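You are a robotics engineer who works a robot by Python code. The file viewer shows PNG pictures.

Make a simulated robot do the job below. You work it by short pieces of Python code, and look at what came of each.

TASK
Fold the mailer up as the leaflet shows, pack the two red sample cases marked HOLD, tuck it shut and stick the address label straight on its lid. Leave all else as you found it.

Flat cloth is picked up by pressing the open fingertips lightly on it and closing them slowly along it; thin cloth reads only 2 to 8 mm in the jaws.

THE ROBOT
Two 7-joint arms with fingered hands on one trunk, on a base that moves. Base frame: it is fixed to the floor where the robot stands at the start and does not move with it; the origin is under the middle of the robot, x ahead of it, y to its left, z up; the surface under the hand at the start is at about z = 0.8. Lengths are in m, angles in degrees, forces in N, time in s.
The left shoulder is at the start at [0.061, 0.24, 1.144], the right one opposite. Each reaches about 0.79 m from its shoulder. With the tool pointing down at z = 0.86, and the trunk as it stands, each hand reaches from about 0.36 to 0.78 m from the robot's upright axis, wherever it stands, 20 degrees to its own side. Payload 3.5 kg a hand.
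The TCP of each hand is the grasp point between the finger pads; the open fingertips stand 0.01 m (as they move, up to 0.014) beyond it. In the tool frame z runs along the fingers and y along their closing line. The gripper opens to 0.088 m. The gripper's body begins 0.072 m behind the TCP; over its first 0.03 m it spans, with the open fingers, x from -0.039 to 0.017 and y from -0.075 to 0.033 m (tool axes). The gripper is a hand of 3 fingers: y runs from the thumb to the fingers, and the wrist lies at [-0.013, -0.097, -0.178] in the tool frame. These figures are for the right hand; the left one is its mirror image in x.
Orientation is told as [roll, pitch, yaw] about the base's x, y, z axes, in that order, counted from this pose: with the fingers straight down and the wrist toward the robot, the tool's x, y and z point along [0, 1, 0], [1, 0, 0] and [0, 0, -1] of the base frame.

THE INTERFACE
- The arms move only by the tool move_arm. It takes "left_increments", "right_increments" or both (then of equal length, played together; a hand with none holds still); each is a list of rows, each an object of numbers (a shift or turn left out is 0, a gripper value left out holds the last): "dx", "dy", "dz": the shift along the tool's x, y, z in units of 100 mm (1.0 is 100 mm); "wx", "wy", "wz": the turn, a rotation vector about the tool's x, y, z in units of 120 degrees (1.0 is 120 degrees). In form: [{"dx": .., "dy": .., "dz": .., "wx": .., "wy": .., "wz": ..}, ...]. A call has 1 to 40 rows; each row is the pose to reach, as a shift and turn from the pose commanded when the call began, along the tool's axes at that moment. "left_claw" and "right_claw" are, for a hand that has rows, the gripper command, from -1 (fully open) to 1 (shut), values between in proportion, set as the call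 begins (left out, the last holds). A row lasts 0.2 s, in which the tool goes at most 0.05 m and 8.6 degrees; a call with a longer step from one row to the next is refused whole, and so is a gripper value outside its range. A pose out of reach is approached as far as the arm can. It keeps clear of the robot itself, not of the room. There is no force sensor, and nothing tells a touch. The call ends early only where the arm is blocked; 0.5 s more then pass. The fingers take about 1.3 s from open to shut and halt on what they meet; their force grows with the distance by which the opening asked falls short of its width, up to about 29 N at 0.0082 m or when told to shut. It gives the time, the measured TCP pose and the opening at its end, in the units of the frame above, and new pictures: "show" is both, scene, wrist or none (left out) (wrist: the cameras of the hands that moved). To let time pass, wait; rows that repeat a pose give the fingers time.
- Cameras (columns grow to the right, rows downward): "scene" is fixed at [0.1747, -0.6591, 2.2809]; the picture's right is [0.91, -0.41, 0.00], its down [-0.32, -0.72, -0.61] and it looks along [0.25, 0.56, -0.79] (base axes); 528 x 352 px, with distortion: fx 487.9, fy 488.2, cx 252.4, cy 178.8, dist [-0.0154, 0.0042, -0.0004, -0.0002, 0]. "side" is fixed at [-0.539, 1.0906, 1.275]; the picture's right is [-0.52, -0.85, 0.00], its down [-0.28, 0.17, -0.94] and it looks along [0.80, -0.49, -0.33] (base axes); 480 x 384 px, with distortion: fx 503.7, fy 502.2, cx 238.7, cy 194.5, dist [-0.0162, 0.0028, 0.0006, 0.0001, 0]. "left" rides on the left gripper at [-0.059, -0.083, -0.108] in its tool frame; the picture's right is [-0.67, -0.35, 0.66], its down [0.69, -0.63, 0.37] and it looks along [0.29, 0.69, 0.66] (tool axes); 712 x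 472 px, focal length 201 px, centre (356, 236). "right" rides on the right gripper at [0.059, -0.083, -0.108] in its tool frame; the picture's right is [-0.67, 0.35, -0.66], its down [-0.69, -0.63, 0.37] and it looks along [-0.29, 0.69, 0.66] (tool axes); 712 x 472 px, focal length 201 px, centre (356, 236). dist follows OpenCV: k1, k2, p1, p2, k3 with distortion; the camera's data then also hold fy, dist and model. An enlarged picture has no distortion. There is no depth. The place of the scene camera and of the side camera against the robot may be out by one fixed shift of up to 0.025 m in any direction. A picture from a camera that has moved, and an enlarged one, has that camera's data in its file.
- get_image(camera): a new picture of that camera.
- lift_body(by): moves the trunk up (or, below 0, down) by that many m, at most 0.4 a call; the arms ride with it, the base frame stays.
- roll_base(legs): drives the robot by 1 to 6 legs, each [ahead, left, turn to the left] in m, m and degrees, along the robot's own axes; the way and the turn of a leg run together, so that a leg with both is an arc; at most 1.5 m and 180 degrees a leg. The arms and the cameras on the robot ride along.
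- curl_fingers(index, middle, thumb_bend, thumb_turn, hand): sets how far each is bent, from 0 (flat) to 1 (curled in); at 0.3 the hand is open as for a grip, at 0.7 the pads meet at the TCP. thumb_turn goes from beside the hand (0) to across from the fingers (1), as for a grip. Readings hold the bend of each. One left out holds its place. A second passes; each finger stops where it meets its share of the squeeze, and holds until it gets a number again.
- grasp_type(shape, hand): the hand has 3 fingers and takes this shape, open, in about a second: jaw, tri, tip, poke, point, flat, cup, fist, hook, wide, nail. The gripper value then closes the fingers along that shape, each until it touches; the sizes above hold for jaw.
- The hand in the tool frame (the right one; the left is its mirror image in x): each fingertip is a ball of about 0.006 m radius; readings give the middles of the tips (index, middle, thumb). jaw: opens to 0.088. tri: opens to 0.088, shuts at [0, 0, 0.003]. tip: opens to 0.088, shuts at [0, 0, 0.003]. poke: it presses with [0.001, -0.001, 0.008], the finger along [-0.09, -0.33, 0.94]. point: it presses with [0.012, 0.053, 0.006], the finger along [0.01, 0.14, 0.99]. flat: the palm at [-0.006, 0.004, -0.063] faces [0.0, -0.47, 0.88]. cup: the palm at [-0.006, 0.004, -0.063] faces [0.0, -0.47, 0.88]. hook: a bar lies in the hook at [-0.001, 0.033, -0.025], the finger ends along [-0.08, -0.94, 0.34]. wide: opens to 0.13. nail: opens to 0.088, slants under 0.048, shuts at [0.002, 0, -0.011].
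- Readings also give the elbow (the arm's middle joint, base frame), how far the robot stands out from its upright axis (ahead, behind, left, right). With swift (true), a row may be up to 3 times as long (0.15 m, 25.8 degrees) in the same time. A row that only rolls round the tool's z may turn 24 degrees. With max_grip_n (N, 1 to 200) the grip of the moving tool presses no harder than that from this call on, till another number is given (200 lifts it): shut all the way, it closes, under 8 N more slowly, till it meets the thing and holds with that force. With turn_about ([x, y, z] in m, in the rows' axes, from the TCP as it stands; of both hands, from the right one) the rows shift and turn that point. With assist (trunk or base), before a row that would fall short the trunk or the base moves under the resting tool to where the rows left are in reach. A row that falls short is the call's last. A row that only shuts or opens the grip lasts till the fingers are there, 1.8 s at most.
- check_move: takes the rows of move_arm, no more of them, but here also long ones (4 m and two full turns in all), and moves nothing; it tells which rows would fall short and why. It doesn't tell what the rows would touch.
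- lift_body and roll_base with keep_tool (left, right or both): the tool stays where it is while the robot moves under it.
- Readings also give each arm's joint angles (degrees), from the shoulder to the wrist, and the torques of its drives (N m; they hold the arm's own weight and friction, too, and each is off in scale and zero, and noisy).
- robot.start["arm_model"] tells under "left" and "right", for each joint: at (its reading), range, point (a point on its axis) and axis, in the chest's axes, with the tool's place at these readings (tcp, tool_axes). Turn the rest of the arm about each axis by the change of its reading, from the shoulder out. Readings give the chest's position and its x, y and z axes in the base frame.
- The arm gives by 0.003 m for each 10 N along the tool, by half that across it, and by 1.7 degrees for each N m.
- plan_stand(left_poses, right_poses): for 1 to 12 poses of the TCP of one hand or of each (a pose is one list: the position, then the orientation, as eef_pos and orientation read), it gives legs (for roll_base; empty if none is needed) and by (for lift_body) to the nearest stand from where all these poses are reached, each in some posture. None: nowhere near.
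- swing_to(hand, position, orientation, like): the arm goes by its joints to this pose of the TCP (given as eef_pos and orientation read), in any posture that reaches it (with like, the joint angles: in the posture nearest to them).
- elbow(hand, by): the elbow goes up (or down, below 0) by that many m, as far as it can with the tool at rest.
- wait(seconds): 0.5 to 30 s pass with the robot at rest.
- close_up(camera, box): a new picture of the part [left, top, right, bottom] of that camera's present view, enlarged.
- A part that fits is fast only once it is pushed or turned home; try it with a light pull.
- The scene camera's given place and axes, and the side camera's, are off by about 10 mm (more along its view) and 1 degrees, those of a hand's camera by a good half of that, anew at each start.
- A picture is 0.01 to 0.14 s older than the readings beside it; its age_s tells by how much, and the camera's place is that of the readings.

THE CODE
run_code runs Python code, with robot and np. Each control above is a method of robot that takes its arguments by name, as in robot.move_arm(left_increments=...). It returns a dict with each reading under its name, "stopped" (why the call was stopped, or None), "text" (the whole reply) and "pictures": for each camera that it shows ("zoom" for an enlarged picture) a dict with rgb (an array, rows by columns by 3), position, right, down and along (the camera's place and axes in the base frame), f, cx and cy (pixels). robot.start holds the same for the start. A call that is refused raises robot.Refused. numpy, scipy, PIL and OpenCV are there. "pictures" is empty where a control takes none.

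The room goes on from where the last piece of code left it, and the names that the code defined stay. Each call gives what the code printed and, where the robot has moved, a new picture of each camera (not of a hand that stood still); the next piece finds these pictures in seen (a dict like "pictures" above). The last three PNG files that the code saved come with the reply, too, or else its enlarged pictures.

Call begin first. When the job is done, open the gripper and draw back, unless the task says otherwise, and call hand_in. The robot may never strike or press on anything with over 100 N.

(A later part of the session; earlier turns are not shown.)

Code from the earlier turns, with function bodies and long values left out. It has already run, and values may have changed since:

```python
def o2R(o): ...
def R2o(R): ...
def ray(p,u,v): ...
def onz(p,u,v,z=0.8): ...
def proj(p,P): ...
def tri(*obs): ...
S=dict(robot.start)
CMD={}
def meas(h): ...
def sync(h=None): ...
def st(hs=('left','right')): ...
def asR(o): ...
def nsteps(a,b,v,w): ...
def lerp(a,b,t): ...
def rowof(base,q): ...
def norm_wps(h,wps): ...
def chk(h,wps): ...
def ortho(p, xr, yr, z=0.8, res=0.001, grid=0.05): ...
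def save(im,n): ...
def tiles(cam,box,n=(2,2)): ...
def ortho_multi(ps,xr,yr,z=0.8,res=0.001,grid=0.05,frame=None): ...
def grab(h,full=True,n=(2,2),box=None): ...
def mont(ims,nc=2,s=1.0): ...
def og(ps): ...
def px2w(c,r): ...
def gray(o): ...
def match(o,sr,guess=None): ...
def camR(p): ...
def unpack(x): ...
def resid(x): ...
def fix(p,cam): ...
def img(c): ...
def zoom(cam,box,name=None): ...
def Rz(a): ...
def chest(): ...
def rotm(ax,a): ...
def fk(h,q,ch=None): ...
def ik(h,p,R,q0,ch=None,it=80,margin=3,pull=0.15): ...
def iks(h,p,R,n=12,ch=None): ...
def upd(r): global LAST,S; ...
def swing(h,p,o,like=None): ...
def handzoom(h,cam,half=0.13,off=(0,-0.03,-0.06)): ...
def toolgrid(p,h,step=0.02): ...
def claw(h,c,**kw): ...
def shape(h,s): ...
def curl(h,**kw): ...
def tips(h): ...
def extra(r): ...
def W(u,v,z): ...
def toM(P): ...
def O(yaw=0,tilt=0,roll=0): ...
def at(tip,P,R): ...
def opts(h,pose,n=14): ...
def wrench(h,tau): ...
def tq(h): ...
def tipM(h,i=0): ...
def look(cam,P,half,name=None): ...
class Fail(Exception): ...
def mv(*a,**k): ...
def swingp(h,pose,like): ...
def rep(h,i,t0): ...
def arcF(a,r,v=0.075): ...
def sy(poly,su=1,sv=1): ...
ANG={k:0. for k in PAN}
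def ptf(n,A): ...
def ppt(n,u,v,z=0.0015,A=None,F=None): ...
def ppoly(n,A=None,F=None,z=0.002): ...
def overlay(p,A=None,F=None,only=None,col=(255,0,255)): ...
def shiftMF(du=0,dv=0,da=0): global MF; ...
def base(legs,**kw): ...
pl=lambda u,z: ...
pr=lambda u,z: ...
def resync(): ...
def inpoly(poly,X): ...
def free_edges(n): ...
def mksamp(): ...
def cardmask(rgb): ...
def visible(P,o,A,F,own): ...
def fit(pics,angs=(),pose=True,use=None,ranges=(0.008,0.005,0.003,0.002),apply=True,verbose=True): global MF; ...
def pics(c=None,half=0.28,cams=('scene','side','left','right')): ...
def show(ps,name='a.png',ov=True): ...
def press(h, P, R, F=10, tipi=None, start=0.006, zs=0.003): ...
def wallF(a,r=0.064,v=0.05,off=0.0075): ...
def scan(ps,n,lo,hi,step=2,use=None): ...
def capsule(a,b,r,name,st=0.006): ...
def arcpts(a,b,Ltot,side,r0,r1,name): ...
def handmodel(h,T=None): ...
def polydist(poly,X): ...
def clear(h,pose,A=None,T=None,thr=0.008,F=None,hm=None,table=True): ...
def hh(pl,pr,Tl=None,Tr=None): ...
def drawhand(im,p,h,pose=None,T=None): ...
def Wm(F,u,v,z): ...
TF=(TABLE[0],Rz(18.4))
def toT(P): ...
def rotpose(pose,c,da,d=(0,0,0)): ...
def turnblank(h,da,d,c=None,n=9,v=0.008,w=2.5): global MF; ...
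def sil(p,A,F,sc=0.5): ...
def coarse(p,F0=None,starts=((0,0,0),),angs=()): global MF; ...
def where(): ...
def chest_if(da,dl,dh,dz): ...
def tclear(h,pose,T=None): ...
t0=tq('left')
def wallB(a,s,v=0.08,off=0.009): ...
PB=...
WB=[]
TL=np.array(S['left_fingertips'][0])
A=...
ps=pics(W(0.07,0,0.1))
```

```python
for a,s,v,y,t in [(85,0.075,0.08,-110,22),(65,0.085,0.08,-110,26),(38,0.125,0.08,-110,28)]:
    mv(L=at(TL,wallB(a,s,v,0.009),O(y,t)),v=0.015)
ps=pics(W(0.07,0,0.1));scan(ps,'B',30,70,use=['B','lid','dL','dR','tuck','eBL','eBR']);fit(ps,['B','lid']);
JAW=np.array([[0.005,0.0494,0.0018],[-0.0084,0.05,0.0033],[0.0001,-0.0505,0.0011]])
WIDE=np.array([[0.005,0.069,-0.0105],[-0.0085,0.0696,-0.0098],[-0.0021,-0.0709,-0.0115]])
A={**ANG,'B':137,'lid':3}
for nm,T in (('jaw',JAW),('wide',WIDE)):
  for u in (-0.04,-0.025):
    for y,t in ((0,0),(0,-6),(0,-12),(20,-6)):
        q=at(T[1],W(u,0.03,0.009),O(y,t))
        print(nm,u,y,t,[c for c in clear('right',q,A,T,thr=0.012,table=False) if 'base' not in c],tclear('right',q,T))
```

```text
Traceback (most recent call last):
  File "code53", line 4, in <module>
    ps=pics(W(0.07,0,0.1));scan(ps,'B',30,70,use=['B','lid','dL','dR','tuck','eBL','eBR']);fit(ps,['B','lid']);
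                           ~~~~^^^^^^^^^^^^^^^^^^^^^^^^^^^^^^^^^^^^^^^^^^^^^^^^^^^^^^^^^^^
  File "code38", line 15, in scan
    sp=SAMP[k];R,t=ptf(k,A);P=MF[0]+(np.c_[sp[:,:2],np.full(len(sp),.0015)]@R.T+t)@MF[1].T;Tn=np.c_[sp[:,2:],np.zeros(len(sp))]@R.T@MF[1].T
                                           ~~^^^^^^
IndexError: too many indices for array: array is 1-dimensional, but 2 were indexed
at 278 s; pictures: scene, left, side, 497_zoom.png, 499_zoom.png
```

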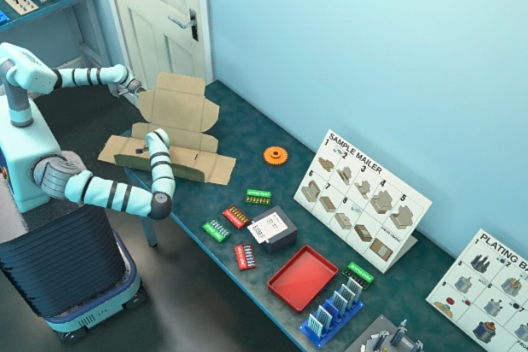

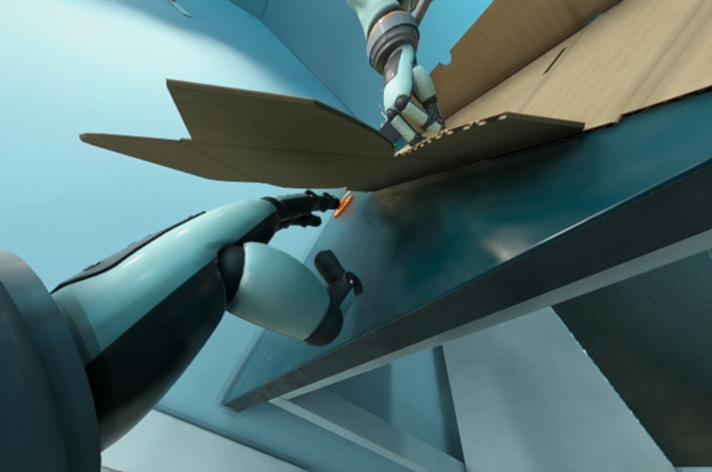

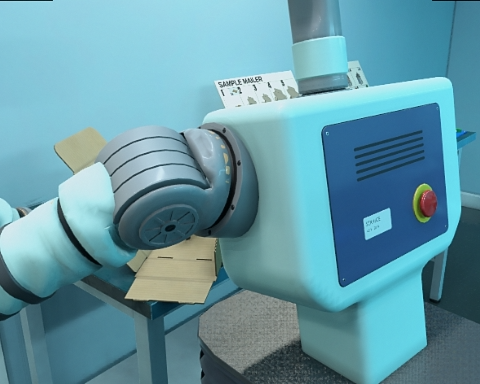

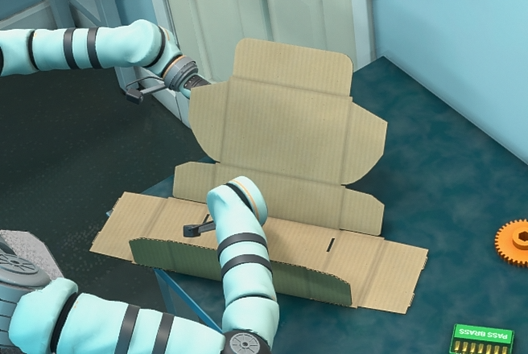

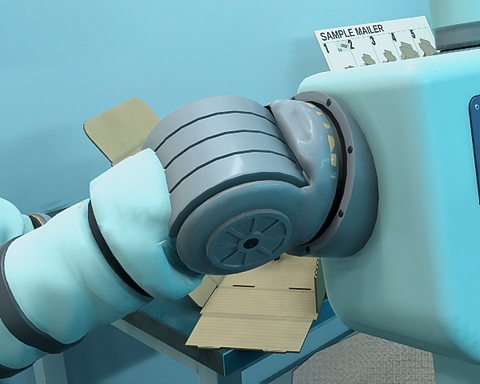

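```python
scan(ps,'B',30,70,use=['dL','dR','tuck','eBL','eBR']);fit(ps,['B','lid']);
JAW=np.array([[0.005,0.0494,0.0018],[-0.0084,0.05,0.0033],[0.0001,-0.0505,0.0011]])
WIDE=np.array([[0.005,0.069,-0.0105],[-0.0085,0.0696,-0.0098],[-0.0021,-0.0709,-0.0115]])
A={**ANG,'B':137,'lid':3}
for nm,T in (('jaw',JAW),('wide',WIDE)):
  for u in (-0.04,-0.025):
    for y,t in ((0,0),(0,-6),(0,-12),(20,-6)):
        q=at(T[1],W(u,0.03,0.009),O(y,t))
        print(nm,u,y,t,[c for c in clear('right',q,A,T,thr=0.012,table=False) if 'base' not in c],tclear('right',q,T))
```

```text
scan B [(50, 17901), (52, 13275), (48, 12648), (54, 12075)]
fit d(mm,deg) [ 0.1 -0.1 -0. ] {'B': 51.4, 'lid': -0.1} n 710 med 0.58
jaw -0.04 0 0 ['palm-F -11', 'index-F -4', 'middle-F 0', 'wrist-tuck -3', 'flange-tuck 5'] ('middletip', 3)
jaw -0.04 0 -6 ['palm-F -6', 'index-F 3', 'middle-F 7', 'flange-lid 11', 'wrist-tuck -24', 'flange-tuck -11'] ('middletip', 3)
jaw -0.04 0 -12 ['palm-F 1', 'index-F 10', 'wrist-lid 9', 'flange-lid 7', 'palm-lid 6', 'wrist-tuck -36', 'flange-tuck -11', 'cam-tuck 8', 'palm-tuck 6'] ('middletip', 3)
jaw -0.04 20 -6 ['palm-F -8', 'index-F -2', 'middle-F 9', 'wrist-lid 12', 'flange-lid 4', 'palm-lid 12', 'wrist-tuck -29', 'flange-tuck -11'] ('middletip', 3)
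jaw -0.025 0 0 ['palm-F -5', 'index-F 11', 'flange-lid 7', 'palm-lid 10', 'wrist-tuck -14', 'flange-tuck -5'] ('middletip', 3)
jaw -0.025 0 -6 ['palm-F 3', 'wrist-lid 5', 'flange-lid 1', 'palm-lid 3', 'middle-lid 9', 'wrist-tuck -33', 'flange-tuck -8', 'palm-tuck 11'] ('middletip', 3)
jaw -0.025 0 -12 ['palm-F 11', 'wrist-lid -1', 'flange-lid 2', 'palm-lid -4', 'index-lid 9', 'middle-lid 4', 'wrist-tuck -29', 'flange-tuck -12', 'cam-tuck -2', 'palm-tuck 2'] ('middletip', 3)
jaw -0.025 20 -6 ['palm-F 1', 'wrist-lid -1', 'flange-lid -6', 'palm-lid 2', 'middle-lid 8', 'wrist-tuck -37', 'flange-tuck -8', 'palm-tuck 9'] ('middletip', 3)
wide -0.04 0 0 ['palm-F 3', 'index-F -7', 'middle-F -6'] ('middletip', 3)
wide -0.04 0 -6 ['palm-F -3', 'index-F -6', 'middle-F -7', 'wrist-tuck -0', 'flange-tuck 11'] ('middletip', 3)
wide -0.04 0 -12 ['palm-F -10', 'index-F -6', 'middle-F -7', 'wrist-tuck -22', 'flange-tuck -5'] ('middletip', 3)
wide -0.04 20 -6 ['palm-F -6', 'index-F -8', 'middle-F -7', 'wrist-tuck -8', 'flange-tuck 7'] ('middletip', 3)
wide -0.025 0 0 ['palm-F -12', 'index-F -8', 'middle-F -4', 'wrist-tuck 9'] ('middletip', 3)
wide -0.025 0 -6 ['palm-F -15', 'index-F -3', 'middle-F 1', 'wrist-tuck -13', 'flange-tuck 2'] ('middletip', 3)
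wide -0.025 0 -12 ['palm-F -8', 'index-F 3', 'middle-F 8', 'wrist-lid 10', 'flange-lid 2', 'wrist-tuck -32', 'flange-tuck -11'] ('middletip', 3)
wide -0.025 20 -6 ['palm-F -14', 'index-F -6', 'middle-F 4', 'flange-lid 4', 'wrist-tuck -22', 'flange-tuck -3'] ('middletip', 3)
at 278 s; pictures: none, as the robot has not moved
```

```python
mv(L=at(TL,wallB(53,0.10,0.075,0.009),O(-110,27)),v=0.015)
p,R=CMD['right'];mv(R=(W(-0.045,0.04,0.10),O(0,-7)) if False else [(p+[0,0,0.025],R),(W(0.0,0.03,0.10),O(5,-5)),(W(-0.06,0.05,0.11),O(0,-7))],v=0.02)
claw('right',-1);T=np.array(S['right_fingertips']);print(T)
q=at(T[1],W(-0.02,0.045,0.009),O(0,-7));print(clear('right',q,thr=0.012));P=toM(q[0]);print(P)
press('right',P[:2],O(0,-7),20);st()
ANG['B']=54
ps=pics(W(0.03,0,0.1));fit(ps,['B','F']);show(ps)
```

```text
[[ 0.0047  0.0494  0.0017]
 [-0.009   0.0488  0.0043]
 [-0.0002 -0.0499  0.001 ]]
['index-base 7', 'indextip-base 3', 'middle-base 5', 'middletip-base 0', 'palm-F 9', 'middletip-table 3']
[-0.0679  0.054   0.0192]
press right tips z [0.0096 0.0103 0.0199] F [  0.2   2.2 -17.1]
left p [0.3975 0.8609 0.8352] o [-0.2, -27.1, -58.0] w 0.0591 err(mm) [ 0.8  1.5 -0.6] rot [-0.2  0.1 -0.1] q [44.6, 55.2, -37.0, 100.7, 113.3, -44.5, -32.8]
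right p [0.3055 0.6251 0.8161] o [-0.7, 5.5, 51.9] w 0.0865 err(mm) [ 2.7 -0.3  3.9] rot [ 0.8 -1.5 -0. ] q [64.5, 60.2, -64.9, 134.3, 70.0, -80.5, 71.6]
fit d(mm,deg) [-1.1 -0.3  0.5] {'B': 52.3, 'F': 92.5} n 798 med 0.74
at 286 s; pictures: scene, right, left, side, a.png
```

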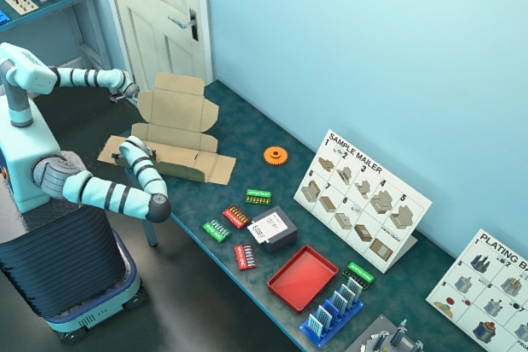

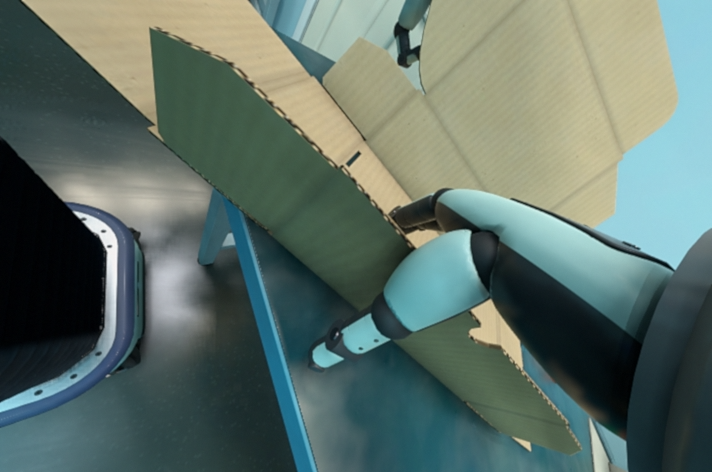

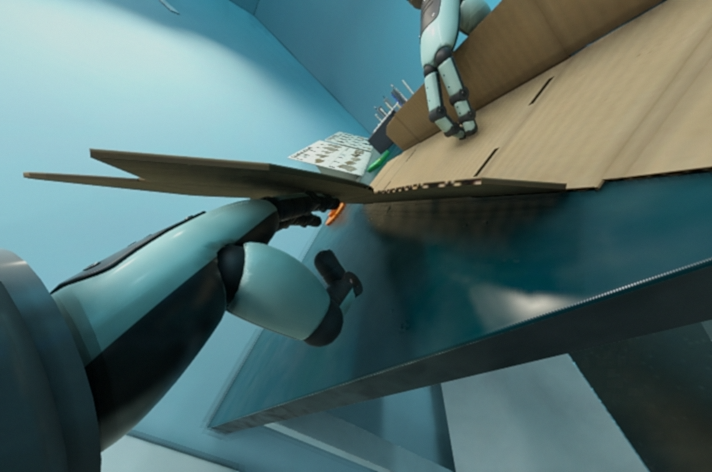

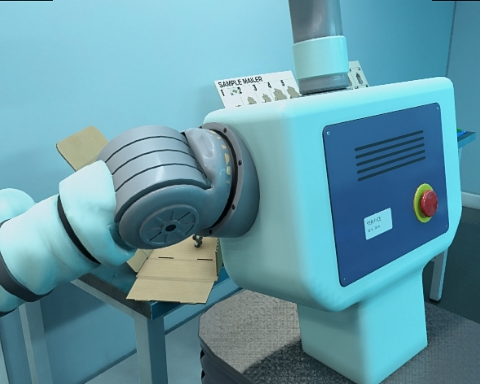

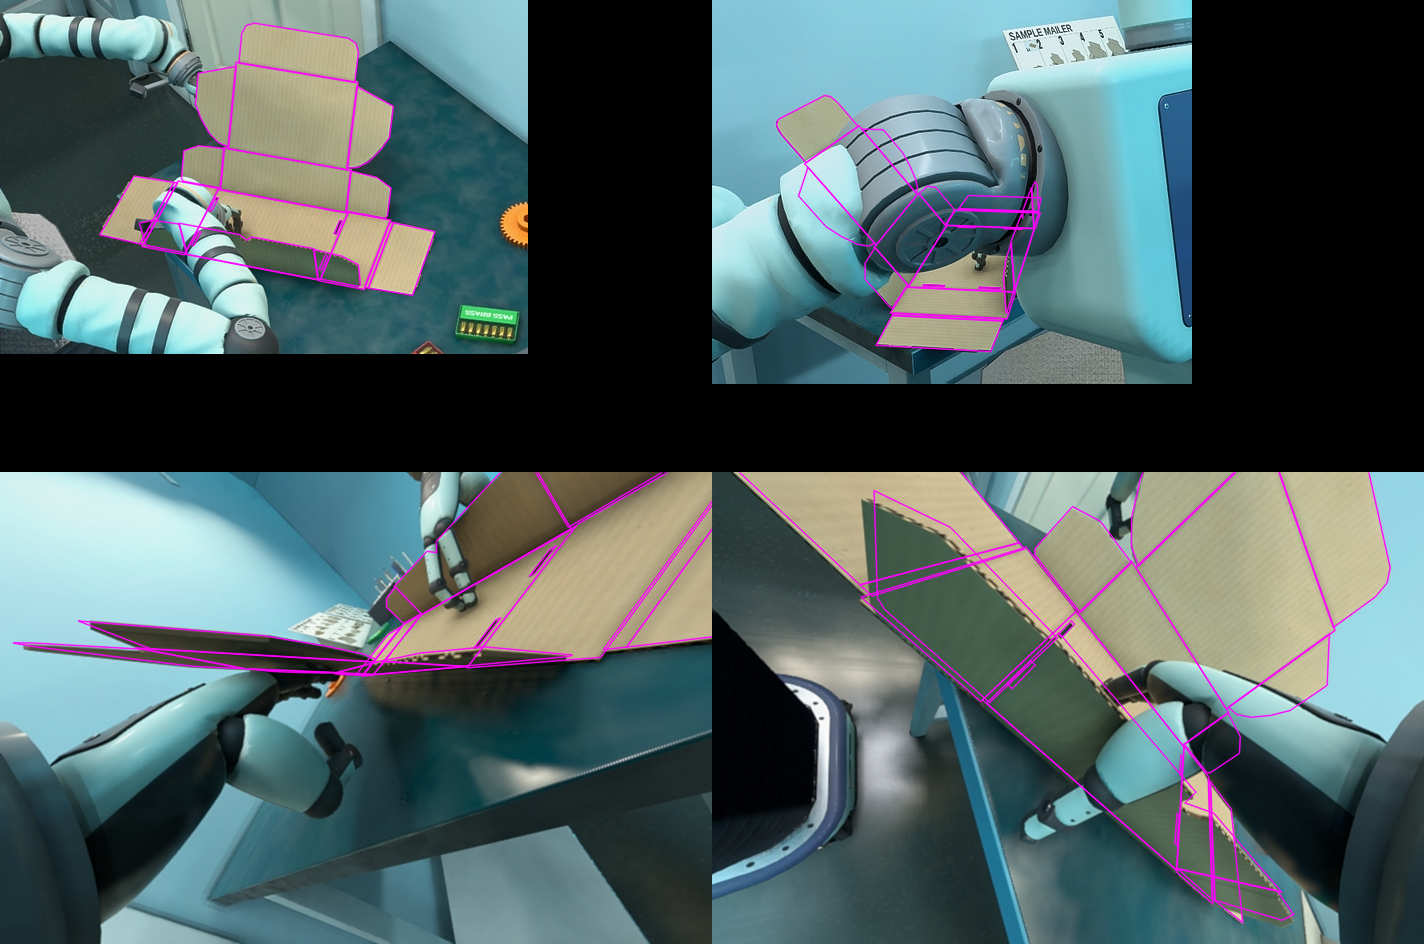

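```python
PB=[(65,0.085,-110,26,0),(80,0.072,-110,22,0),(95,0.066,-110,18,0),(108,0.064,-112,15,0),(121,0.063,-114,14,-5),(134,0.063,-116,14,-15)]
WB=[]
for a,s,y,t,ld in PB:
    q=at(TL,wallB(a,s,0.075,0.008),O(y,t));WB.append(q);A={**ANG,'B':a,'lid':ld}
    print(a,clear('left',q,A,table=False),tclear('left',q),hh(q,meas('right')),[c for c in clear('right',meas('right'),A,table=False) if 'base' not in c])
chk('left',WB)
t0=tq('left')
for q in WB[:5]:
    mv(L=q,v=0.01);rep('left',0,t0)
ANG.update(B=117,lid=0)
ps=pics(W(0.0,0,0.1));fit(ps,['B','lid','tuck'],ranges=(0.02,0.012,0.008,0.004,0.002));show(ps)
```

```text
65 ['indextip-B 5', 'index-lid -5', 'indextip-lid -3', 'index-dL -1'] ('thumb', 45) (117, 'indextip', 'middle') ['palm-F 7']
80 ['index-B -1', 'indextip-B -3', 'index-lid -3', 'indextip-lid -3', 'index-dL 5'] ('thumb', 48) (95, 'indextip', 'middle') ['palm-F 7']
95 ['index-B -2', 'indextip-B -3', 'index-lid -2', 'indextip-lid -0'] ('thumb', 52) (77, 'indextip', 'index') ['palm-F 7']
108 ['index-B -0', 'indextip-B -2', 'index-lid -0', 'indextip-lid 1'] ('thumb', 53) (63, 'indextip', 'index') ['palm-F 7']
121 ['index-B 1', 'indextip-B -2', 'index-lid 2', 'indextip-lid 1'] ('thumb', 50) (49, 'indextip', 'index') ['palm-F 7']
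134 ['index-B 3', 'indextip-B -1', 'index-lid 3', 'indextip-lid 1'] ('thumb', 42) (36, 'indextip', 'index') ['palm-F 7']
every row is in reach
left fingertips at the last pose, as now bent (base frame): [[0.346, 0.719, 0.853], [0.375, 0.723, 0.852], [0.324, 0.789, 0.858]]
[0.116  0.0754 0.076 ] [-0.0166, 0.0692, -0.0103] F [-1.   2.2  0.2]
[0.0949 0.0749 0.0714] [-0.0155, 0.0688, -0.0084] F [-1.9  1.8 -0.4]
[0.0755 0.0741 0.0752] [-0.0168, 0.0718, -0.0125] F [-2.3 -4.6 -6.3]
[0.0603 0.0732 0.072 ] [-0.0171, 0.0729, -0.0131] F [-1.2 -2.3 -6. ]
[0.0465 0.0736 0.0664] [-0.0171, 0.0729, -0.0131] F [-1.7 -4.7 -7.1]
fit d(mm,deg) [ 0.6  0.5 -0.1] {'B': 118.4, 'lid': -1.5, 'tuck': 0.6} n 596 med 0.62
at 290 s; pictures: scene, left, side, a.png
```

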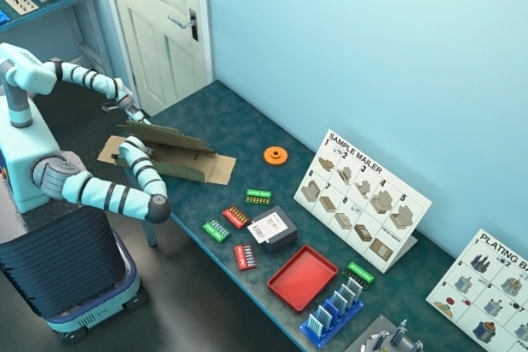

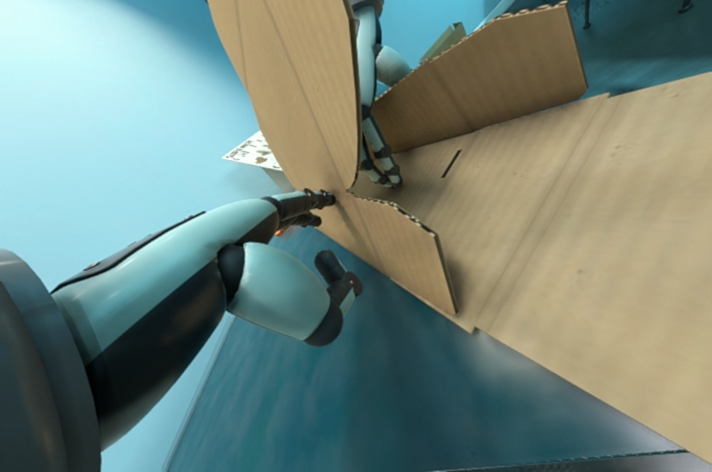

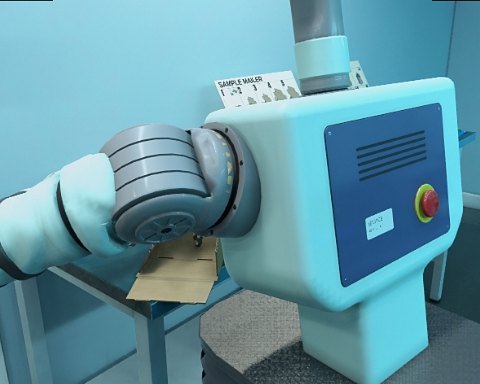

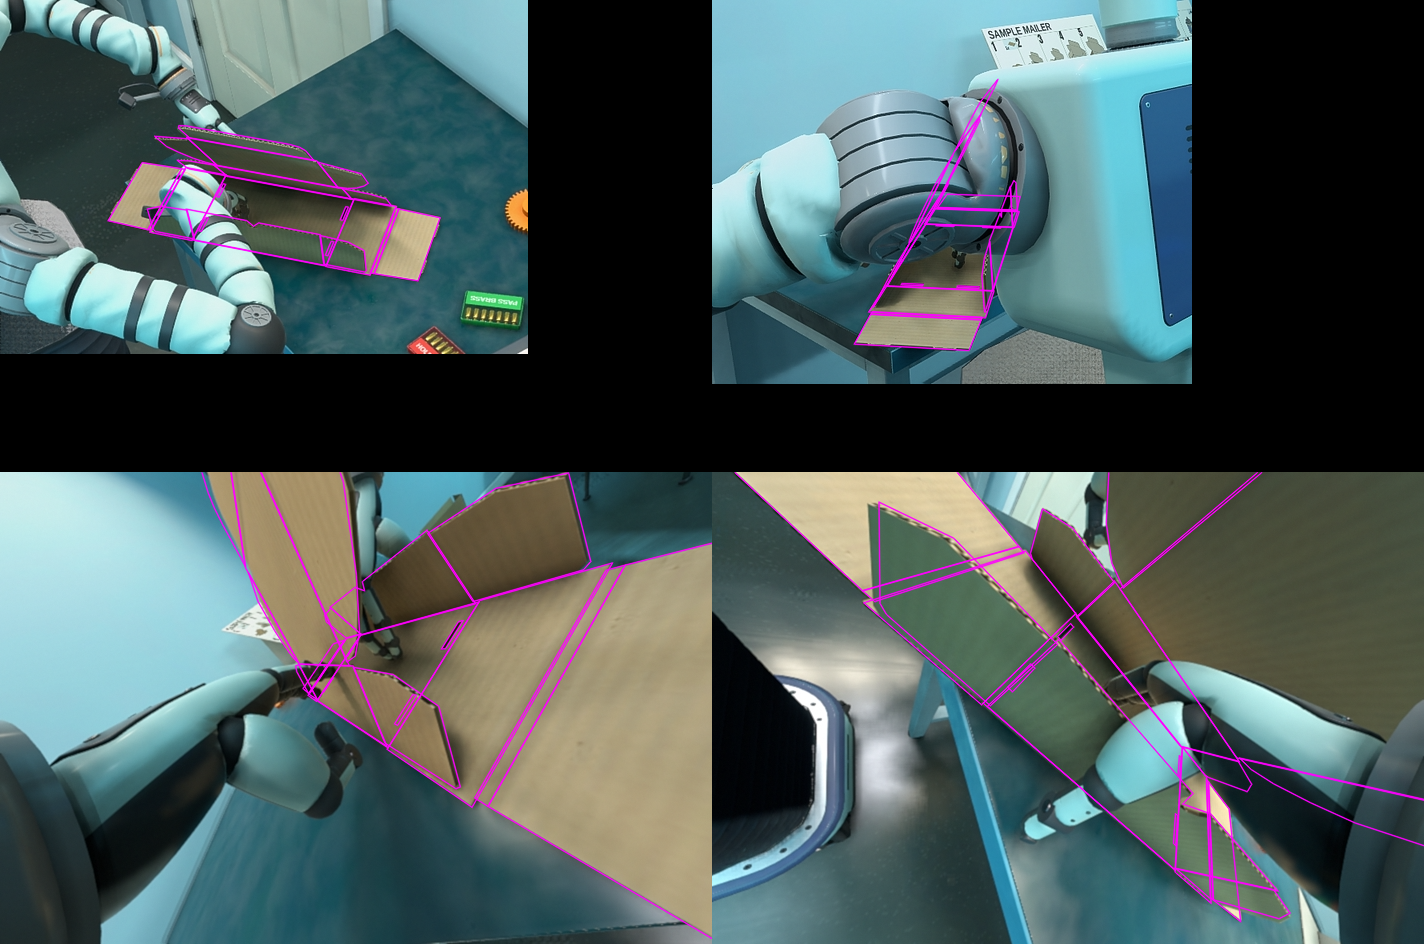

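```python
TL=np.array([-0.017,0.0725,-0.0128])
def pushB(amax):
    wp=[at(TL,wallB(a,0.062,0.075,0.008),O(-110-max(0,a-95)*0.155,max(14,18-(a-95)*0.2))) for a in np.arange(110,amax+.1,(amax-110)/3)]
    return wp
mv(L=pushB(133)[2:],v=0.008);rep('left',0,t0)
ANG.update(B=130,lid=-5)
ps=pics(W(0.0,0,0.1));fit(ps,['B','lid','tuck'],ranges=(0.012,0.008,0.004,0.002));show(ps,'a.png')
mv(L=[at(TL,wallB(a,0.066,0.075,0.01),O(-111,17)) for a in (115,100,85,72)],v=0.01)
ANG.update(B=88,lid=0,tuck=0)
ps=pics(W(0.0,0,0.1));fit(ps,['B','lid','tuck'],ranges=(0.02,0.012,0.008,0.004,0.002));show(ps,'b.png')
```

```text
[0.035  0.0737 0.06  ] [-0.0191, 0.0757, -0.0155] F [-1.  -3.3 -8.2]
fit d(mm,deg) [-0.3 -0.3  0. ] {'B': 127.9, 'lid': -1.0, 'tuck': -2.3} n 624 med 0.75
fit d(mm,deg) [-0.5 -0.  -0. ] {'B': 71.8, 'lid': 27.7, 'tuck': -25.2} n 636 med 0.78
at 294 s; pictures: scene, left, side, a.png, b.png
```

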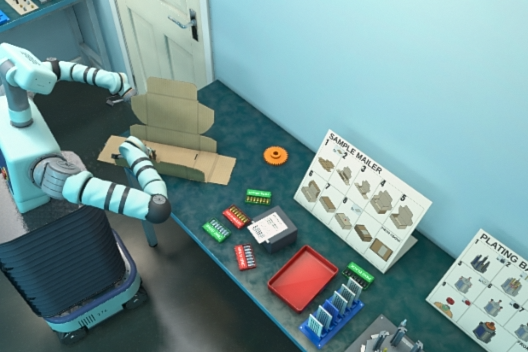

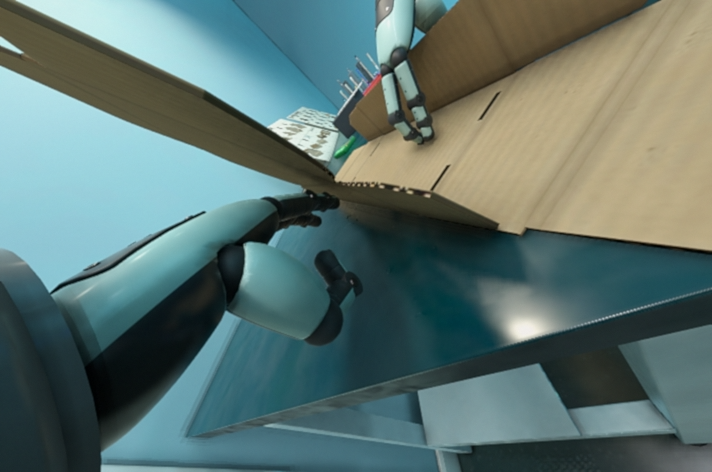

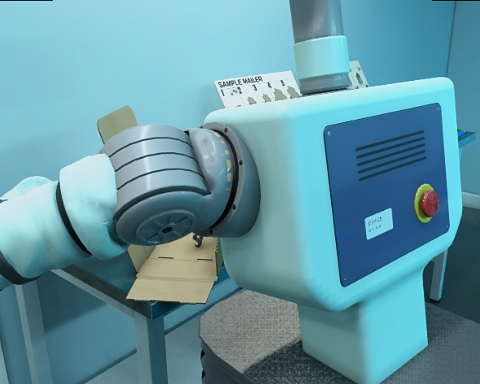

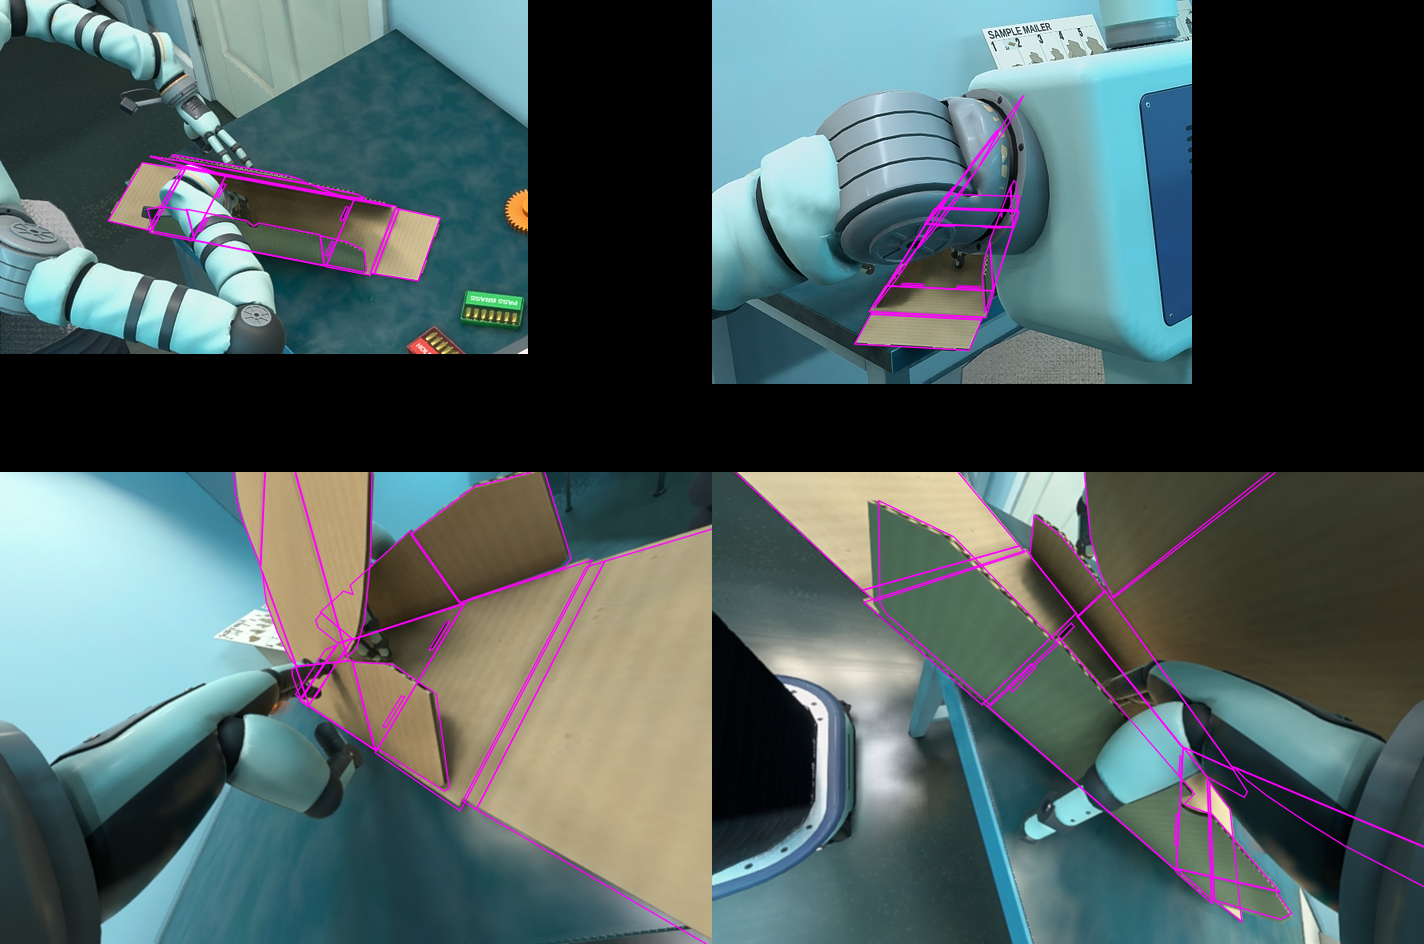

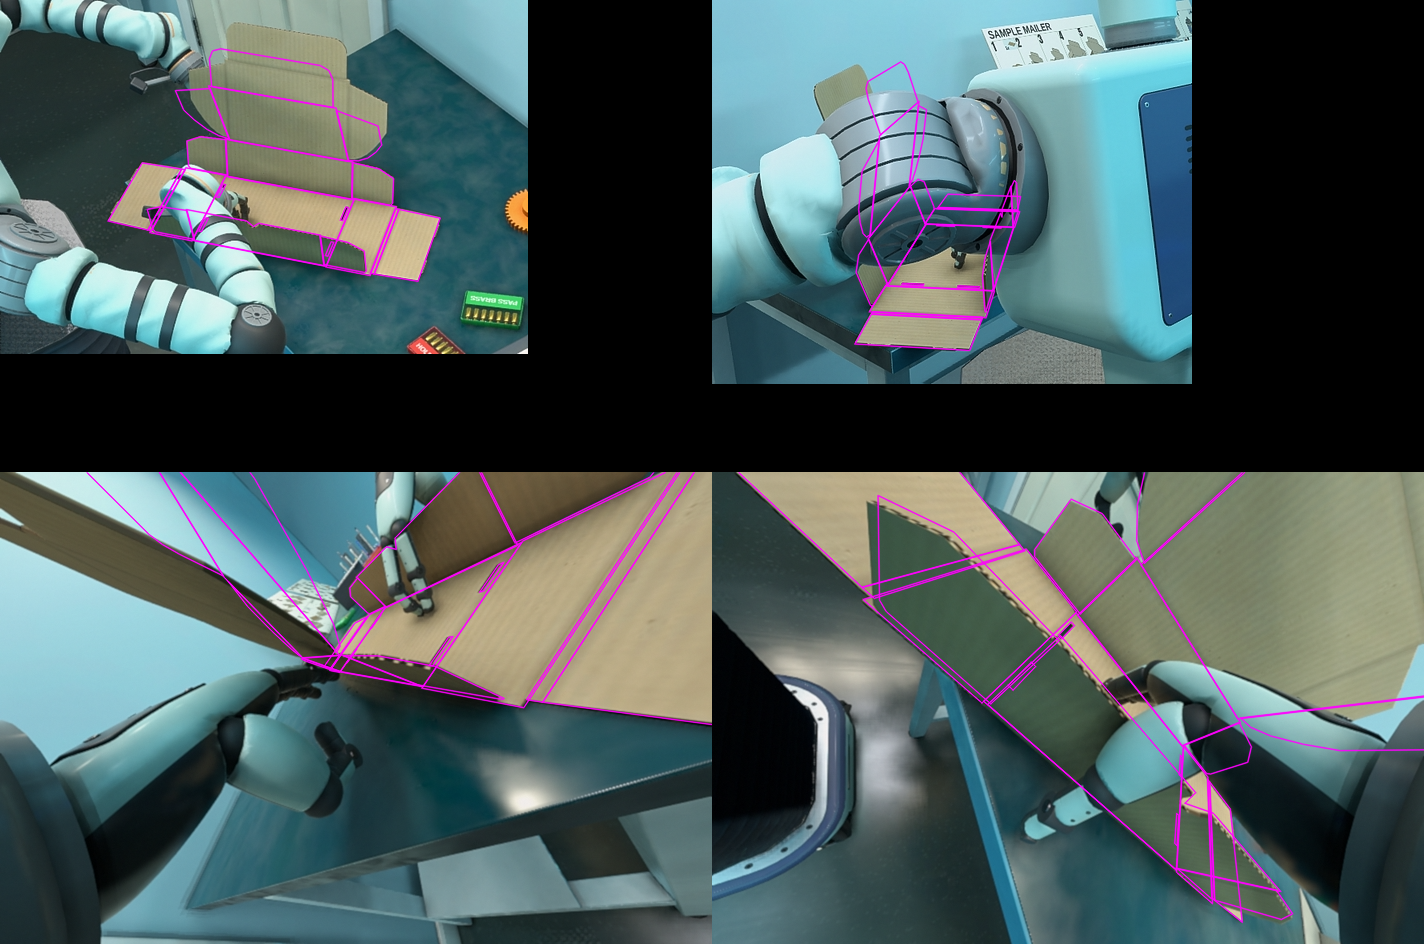

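```python
UB=['dL','dR','tuck','eBL','eBR']
def measB(lo=55,hi=110):
    ANG.update(lid=0,tuck=0);ps=pics(W(0.03,0,0.1));scan(ps,'B',lo,hi,use=UB);fit(ps,['B','lid']);return ps
def relB(): mv(L=[at(TL,wallB(a,0.066,0.075,0.01),O(-111,17)) for a in (115,100,85,72,58)],v=0.01)
def toB(a): mv(L=[at(TL,wallB(x,0.064,0.075,0.008),O(-110,18)) for x in (75,90,100)]+pushB(a),v=0.01)
mv(L=at(TL,wallB(58,0.066,0.075,0.01),O(-111,17)),v=0.01);measB()
toB(133);print('t',S['time']);upd(robot.wait(seconds=4));relB();ps=measB();show(ps)
```

```text
scan B [(73, 12901), (71, 11847), (75, 9945), (69, 9322)]
fit d(mm,deg) [0.2 0.2 0.1] {'B': 71.6, 'lid': 1.2} n 655 med 0.77
t 297.6
scan B [(99, 9875), (101, 9542), (97, 7441), (95, 6282)]
fit d(mm,deg) [ 0.4 -0.1 -0. ] {'B': 97.7, 'lid': 3.8} n 584 med 0.73
at 304 s; pictures: scene, left, side, a.png
```

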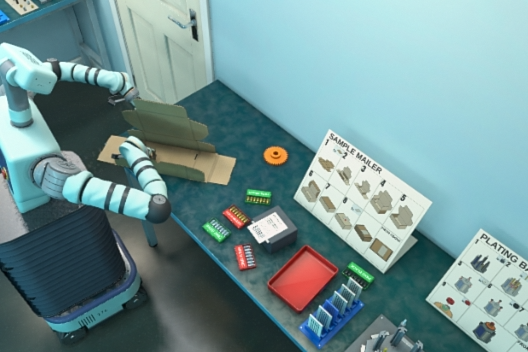

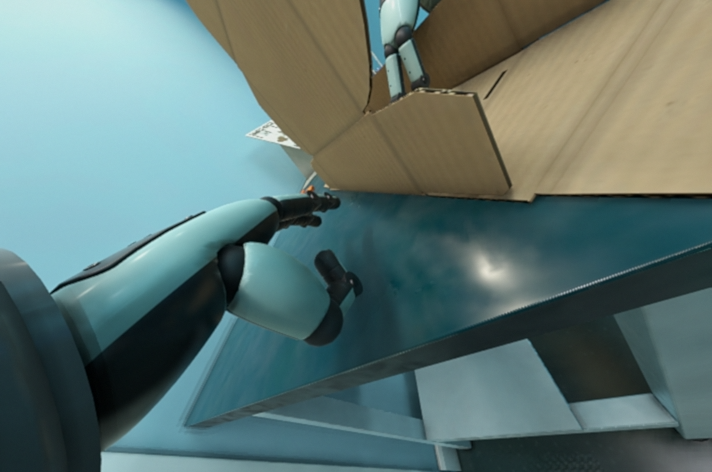

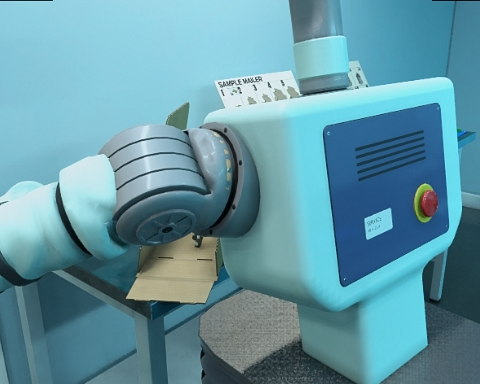

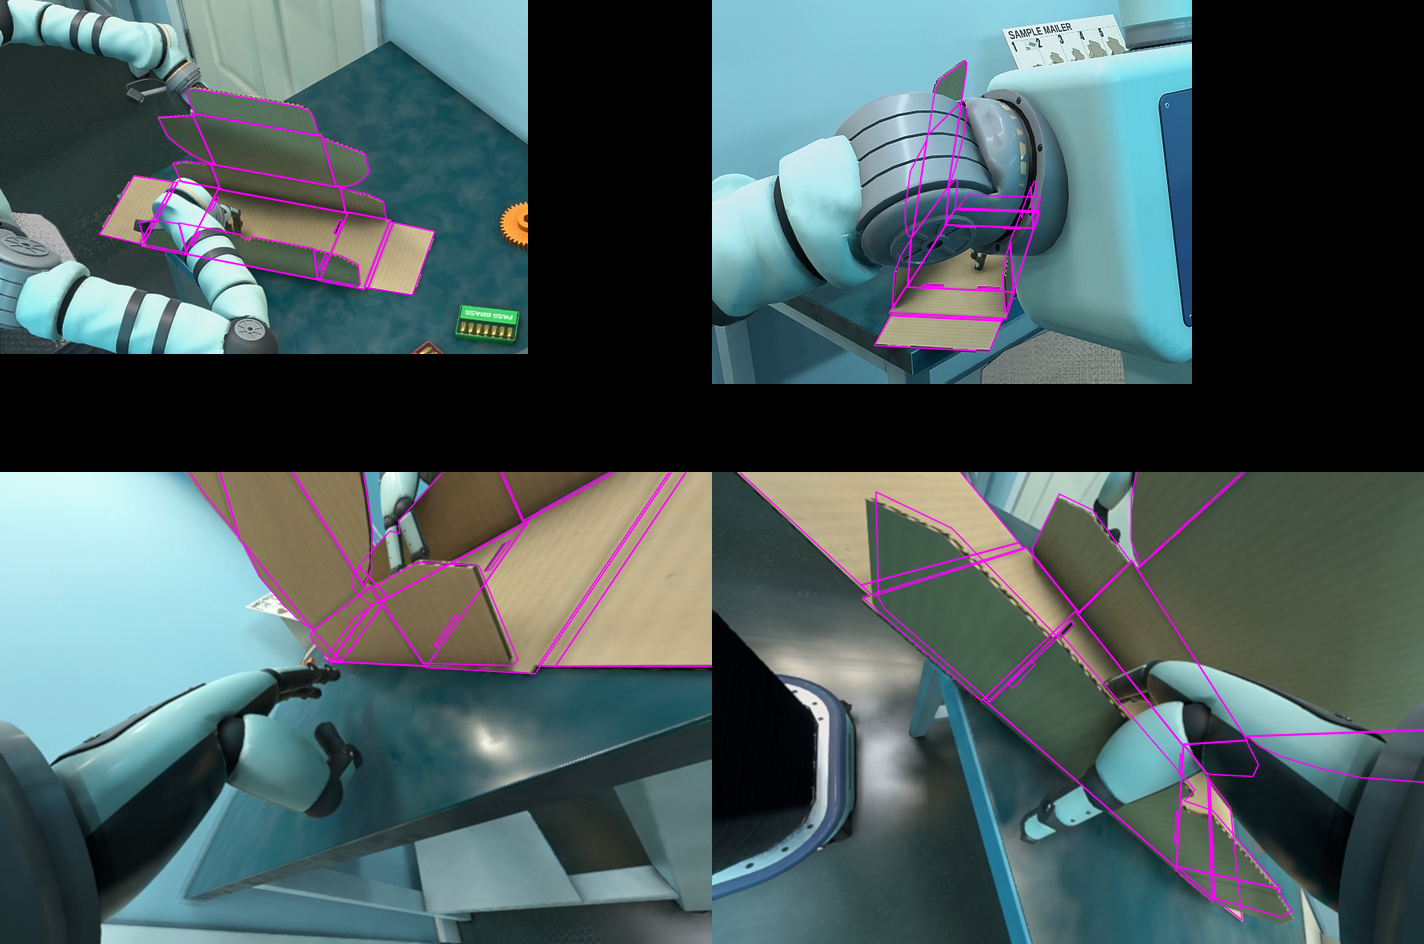

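```python
print(S['left_fingertips']);TM=np.array(S['left_fingertips'][1])
def lidpt(B,ld,s=0.118,v=0.07,off=0.008):
    return ppt('lid',0.146+s,v,0.0015+off,A={**ANG,'B':B,'lid':ld})
Rl=O(-60,18)
ANG.update(B=98,lid=2)
path=[(98,2),(88,-4),(78,-10),(68,-17)]
for B,ld in path:
    q=at(TM,lidpt(B,ld),Rl);print(B,clear('left',q,{**ANG,'B':B,'lid':ld},table=False),hh(q,meas('right')))
pre=[at(TM,W(0.14,0.23,0.10),O(-100,18)),at(TM,W(0.09,0.26,0.17),O(-75,18)),at(TM,W(0.02,0.22,0.19),Rl),at(TM,lidpt(98,2,off=0.022),Rl)]
def pathclear(h,wps,A=None,n=5,thr=0.005,other=True):
    prev=CMD[h];hm=handmodel(h)
    for k,q in enumerate(wps):
        bad=set();dm=(999,)
        for t in np.linspace(0,1,n+1)[1:]:
            x=lerp(prev,q,t);bad|={c.rsplit(' ',1)[0] for c in clear(h,x,A,thr=thr,table=False,hm=hm)}
            tc=tclear(h,x)
            if tc[1]<thr*1000: bad.add(tc[0]+'-TABLE')
            if other:
                d=hh(x,meas('right')) if h=='left' else hh(meas('left'),x); dm=min(dm,d)
        print(' seg',k,sorted(bad),dm);prev=q
pathclear('left',pre);chk('left',pre+[at(TM,lidpt(*path[-1]),Rl)])
```

```text
[[-0.0182, 0.0698, -0.0096], [0.009, 0.0775, -0.0064], [-0.007, 0.0001, -0.0333]]
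98 ['middle-lid 1', 'middletip-lid 0', 'middle-tuck 6'] (85, 'indextip', 'flange')
88 ['middle-lid 2', 'middletip-lid 0'] (105, 'cam', 'cam')
78 ['middle-lid 3', 'middletip-lid 0'] (126, 'cam', 'cam')
68 ['middle-lid 4', 'middletip-lid 0'] (148, 'cam', 'cam')
 seg 0 [] (127, 'indextip', 'index')
 seg 1 [] (217, 'indextip', 'index')
 seg 2 [] (147, 'indextip', 'cam')
 seg 3 [] (72, 'indextip', 'flange')
left hand would fall short: row 2, 3, 4, 5 (row 2: joint 4 at its end (1 is at the shoulder); short by 0.07 m and 16.0 degrees; another posture of the arm reaches the last pose; with assist the robot looks for a place from which the rows are in reach)
left fingertips at the last pose, as now bent (base frame): [[0.424, 0.798, 0.966], [0.436, 0.823, 0.966], [0.352, 0.818, 0.966]]
at 304 s; pictures: scene, side
```

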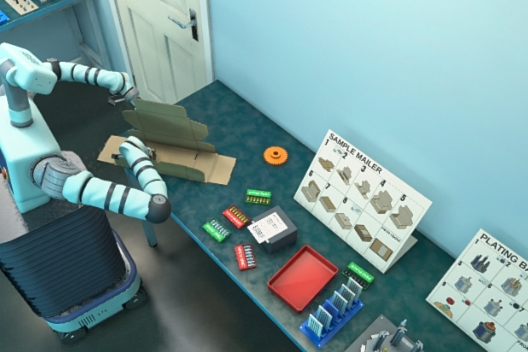

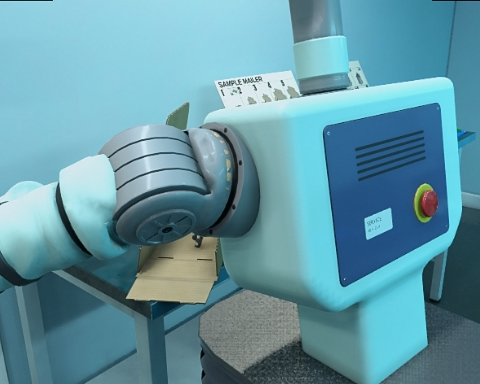

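```python
mv(L=at(TM,W(0.15,0.25,0.11),O(-95,18)))
p,R=CMD['right'];wp=[(p+[0,0,0.02],R),(W(-0.075,0.054,0.06),R),(W(-0.085,0.05,0.10),R)]
pathclear('right',wp);mv(R=wp,v=0.02)
base([[-0.10,0,0]])
upd(robot.lift_body(by=0.06));sync();st()
print(toT(meas('left')[0]),toT(meas('right')[0]))
def goto(P,hd,**kw):
    b=S['robot x, y, heading'];d=Rz(-b[2])@(np.r_[P[:2],0]-[b[0],b[1],0]);legs=[]
    if np.hypot(d[0],d[1])>0.004: legs.append([float(d[0]),float(d[1]),0])
    if abs(hd-b[2])>0.5: legs.append([0,0,float(hd-b[2])])
    print(legs);base(legs,**kw)
mv(L=(Wm(TF,-0.06,0.14,0.16),TF[1]@o2R([0,-10,-30])))
goto(Wm(TF,-0.44,-0.238,0),18.4);st()
print(toT(meas('left')[0]),toT(meas('right')[0]))
ps=measB(80,110);show(ps)
```

```text
seg 0 ['index-base', 'indextip-base', 'middle-base', 'middletip-TABLE', 'middletip-base'] (235, 'indextip', 'index')
 seg 1 [] (235, 'indextip', 'index')
 seg 2 [] (238, 'indextip', 'index')
robot [-0.2068, 0.6354, 10.1] in M [-0.3696  0.4645  0.    ]
left p [0.1249 0.9438 0.9391] o [0.0, -17.7, -42.5] w 0.0597 err(mm) [0. 0. 0.] rot [0. 0. 0.] q [-1.3, 86.2, -5.1, 132.5, 103.1, -33.6, -12.0]
right p [0.1971 0.5925 0.9557] o [-0.3, 7.3, 52.1] w 0.0881 err(mm) [0. 0. 0.] rot [0. 0. 0.] q [76.0, 67.5, -66.1, 135.5, 87.8, -78.3, 69.4]
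[-0.0164  0.1239  0.1391] [-0.0588 -0.2323  0.1557]
MSG: left hand out of reach, approached as far as the arm can: row 4 (row 4: joint 4 at its end (1 is at the shoulder); short by 0.008 m and 5.0 degrees)
Traceback (most recent call last):
  File "code60", line 13, in <module>
    mv(L=(Wm(TF,-0.06,0.14,0.16),TF[1]@o2R([0,-10,-30])))
    ~~^^^^^^^^^^^^^^^^^^^^^^^^^^^^^^^^^^^^^^^^^^^^^^^^^^^
  File "code21", line 5, in mv
    if not _mv(*a,**k): raise Fail('move failed')
                        ^^^^^^^^^^^^^^^^^^^^^^^^^
Fail: move failed
at 312 s; pictures: scene, right, left, side
```

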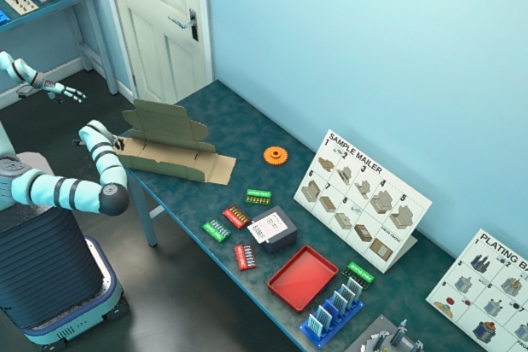

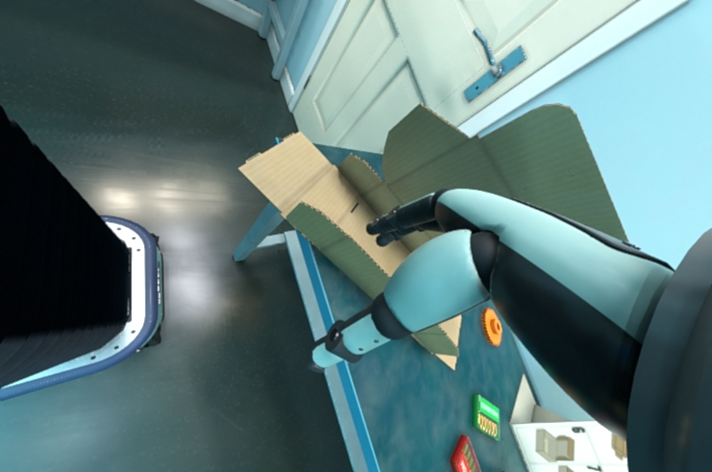

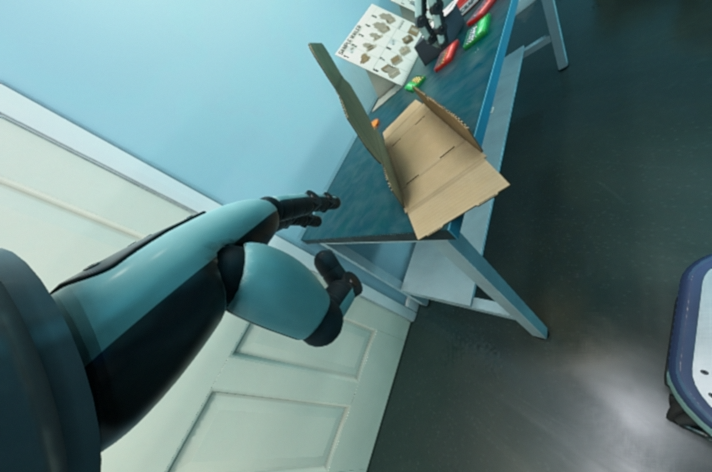

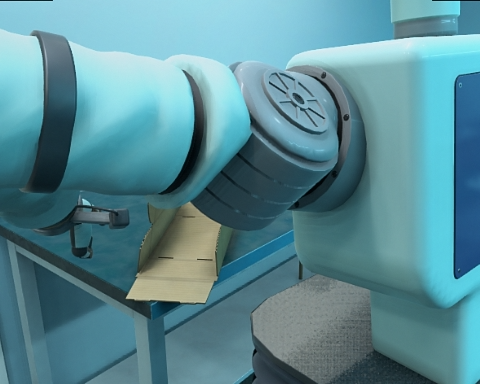

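```python
goto(Wm(TF,-0.44,-0.238,0),18.4);st()
print(toT(meas('left')[0]),toT(meas('right')[0]))
ps=measB(80,110);fit(ps,['F','B','lid']);show(ps)
```

```text
[[0.013560978753455655, -0.173717920453061, 0], [0, 0, 8.299999999999999]]
robot [-0.159, 0.4676, 18.4] in M [-0.4734  0.3242  0.    ]
left p [0.0894 0.8174 0.9517] o [-0.8, -12.9, -14.2] w 0.0592 err(mm) [0. 0. 0.] rot [0. 0. 0.] q [-41.9, 106.8, 27.7, 144.5, 41.4, -26.2, 66.9]
right p [0.2422 0.4825 0.9592] o [-0.2, 7.1, 60.4] w 0.0881 err(mm) [0. 0. 0.] rot [0. 0. 0.] q [75.9, 67.5, -66.1, 135.5, 87.6, -78.3, 69.4]
[-0.09    0.0151  0.1517] [-0.0507 -0.3509  0.1592]
scan B [(100, 15790), (98, 10911), (102, 10706), (96, 8133)]
fit d(mm,deg) [ 0.   0.3 -0. ] {'B': 97.0, 'lid': 4.7} n 736 med 0.78
fit d(mm,deg) [-0.2  0.  -0. ] {'F': 92.9, 'B': 96.9, 'lid': 4.9} n 736 med 0.79
at 314 s; pictures: scene, right, left, side, a.png
```

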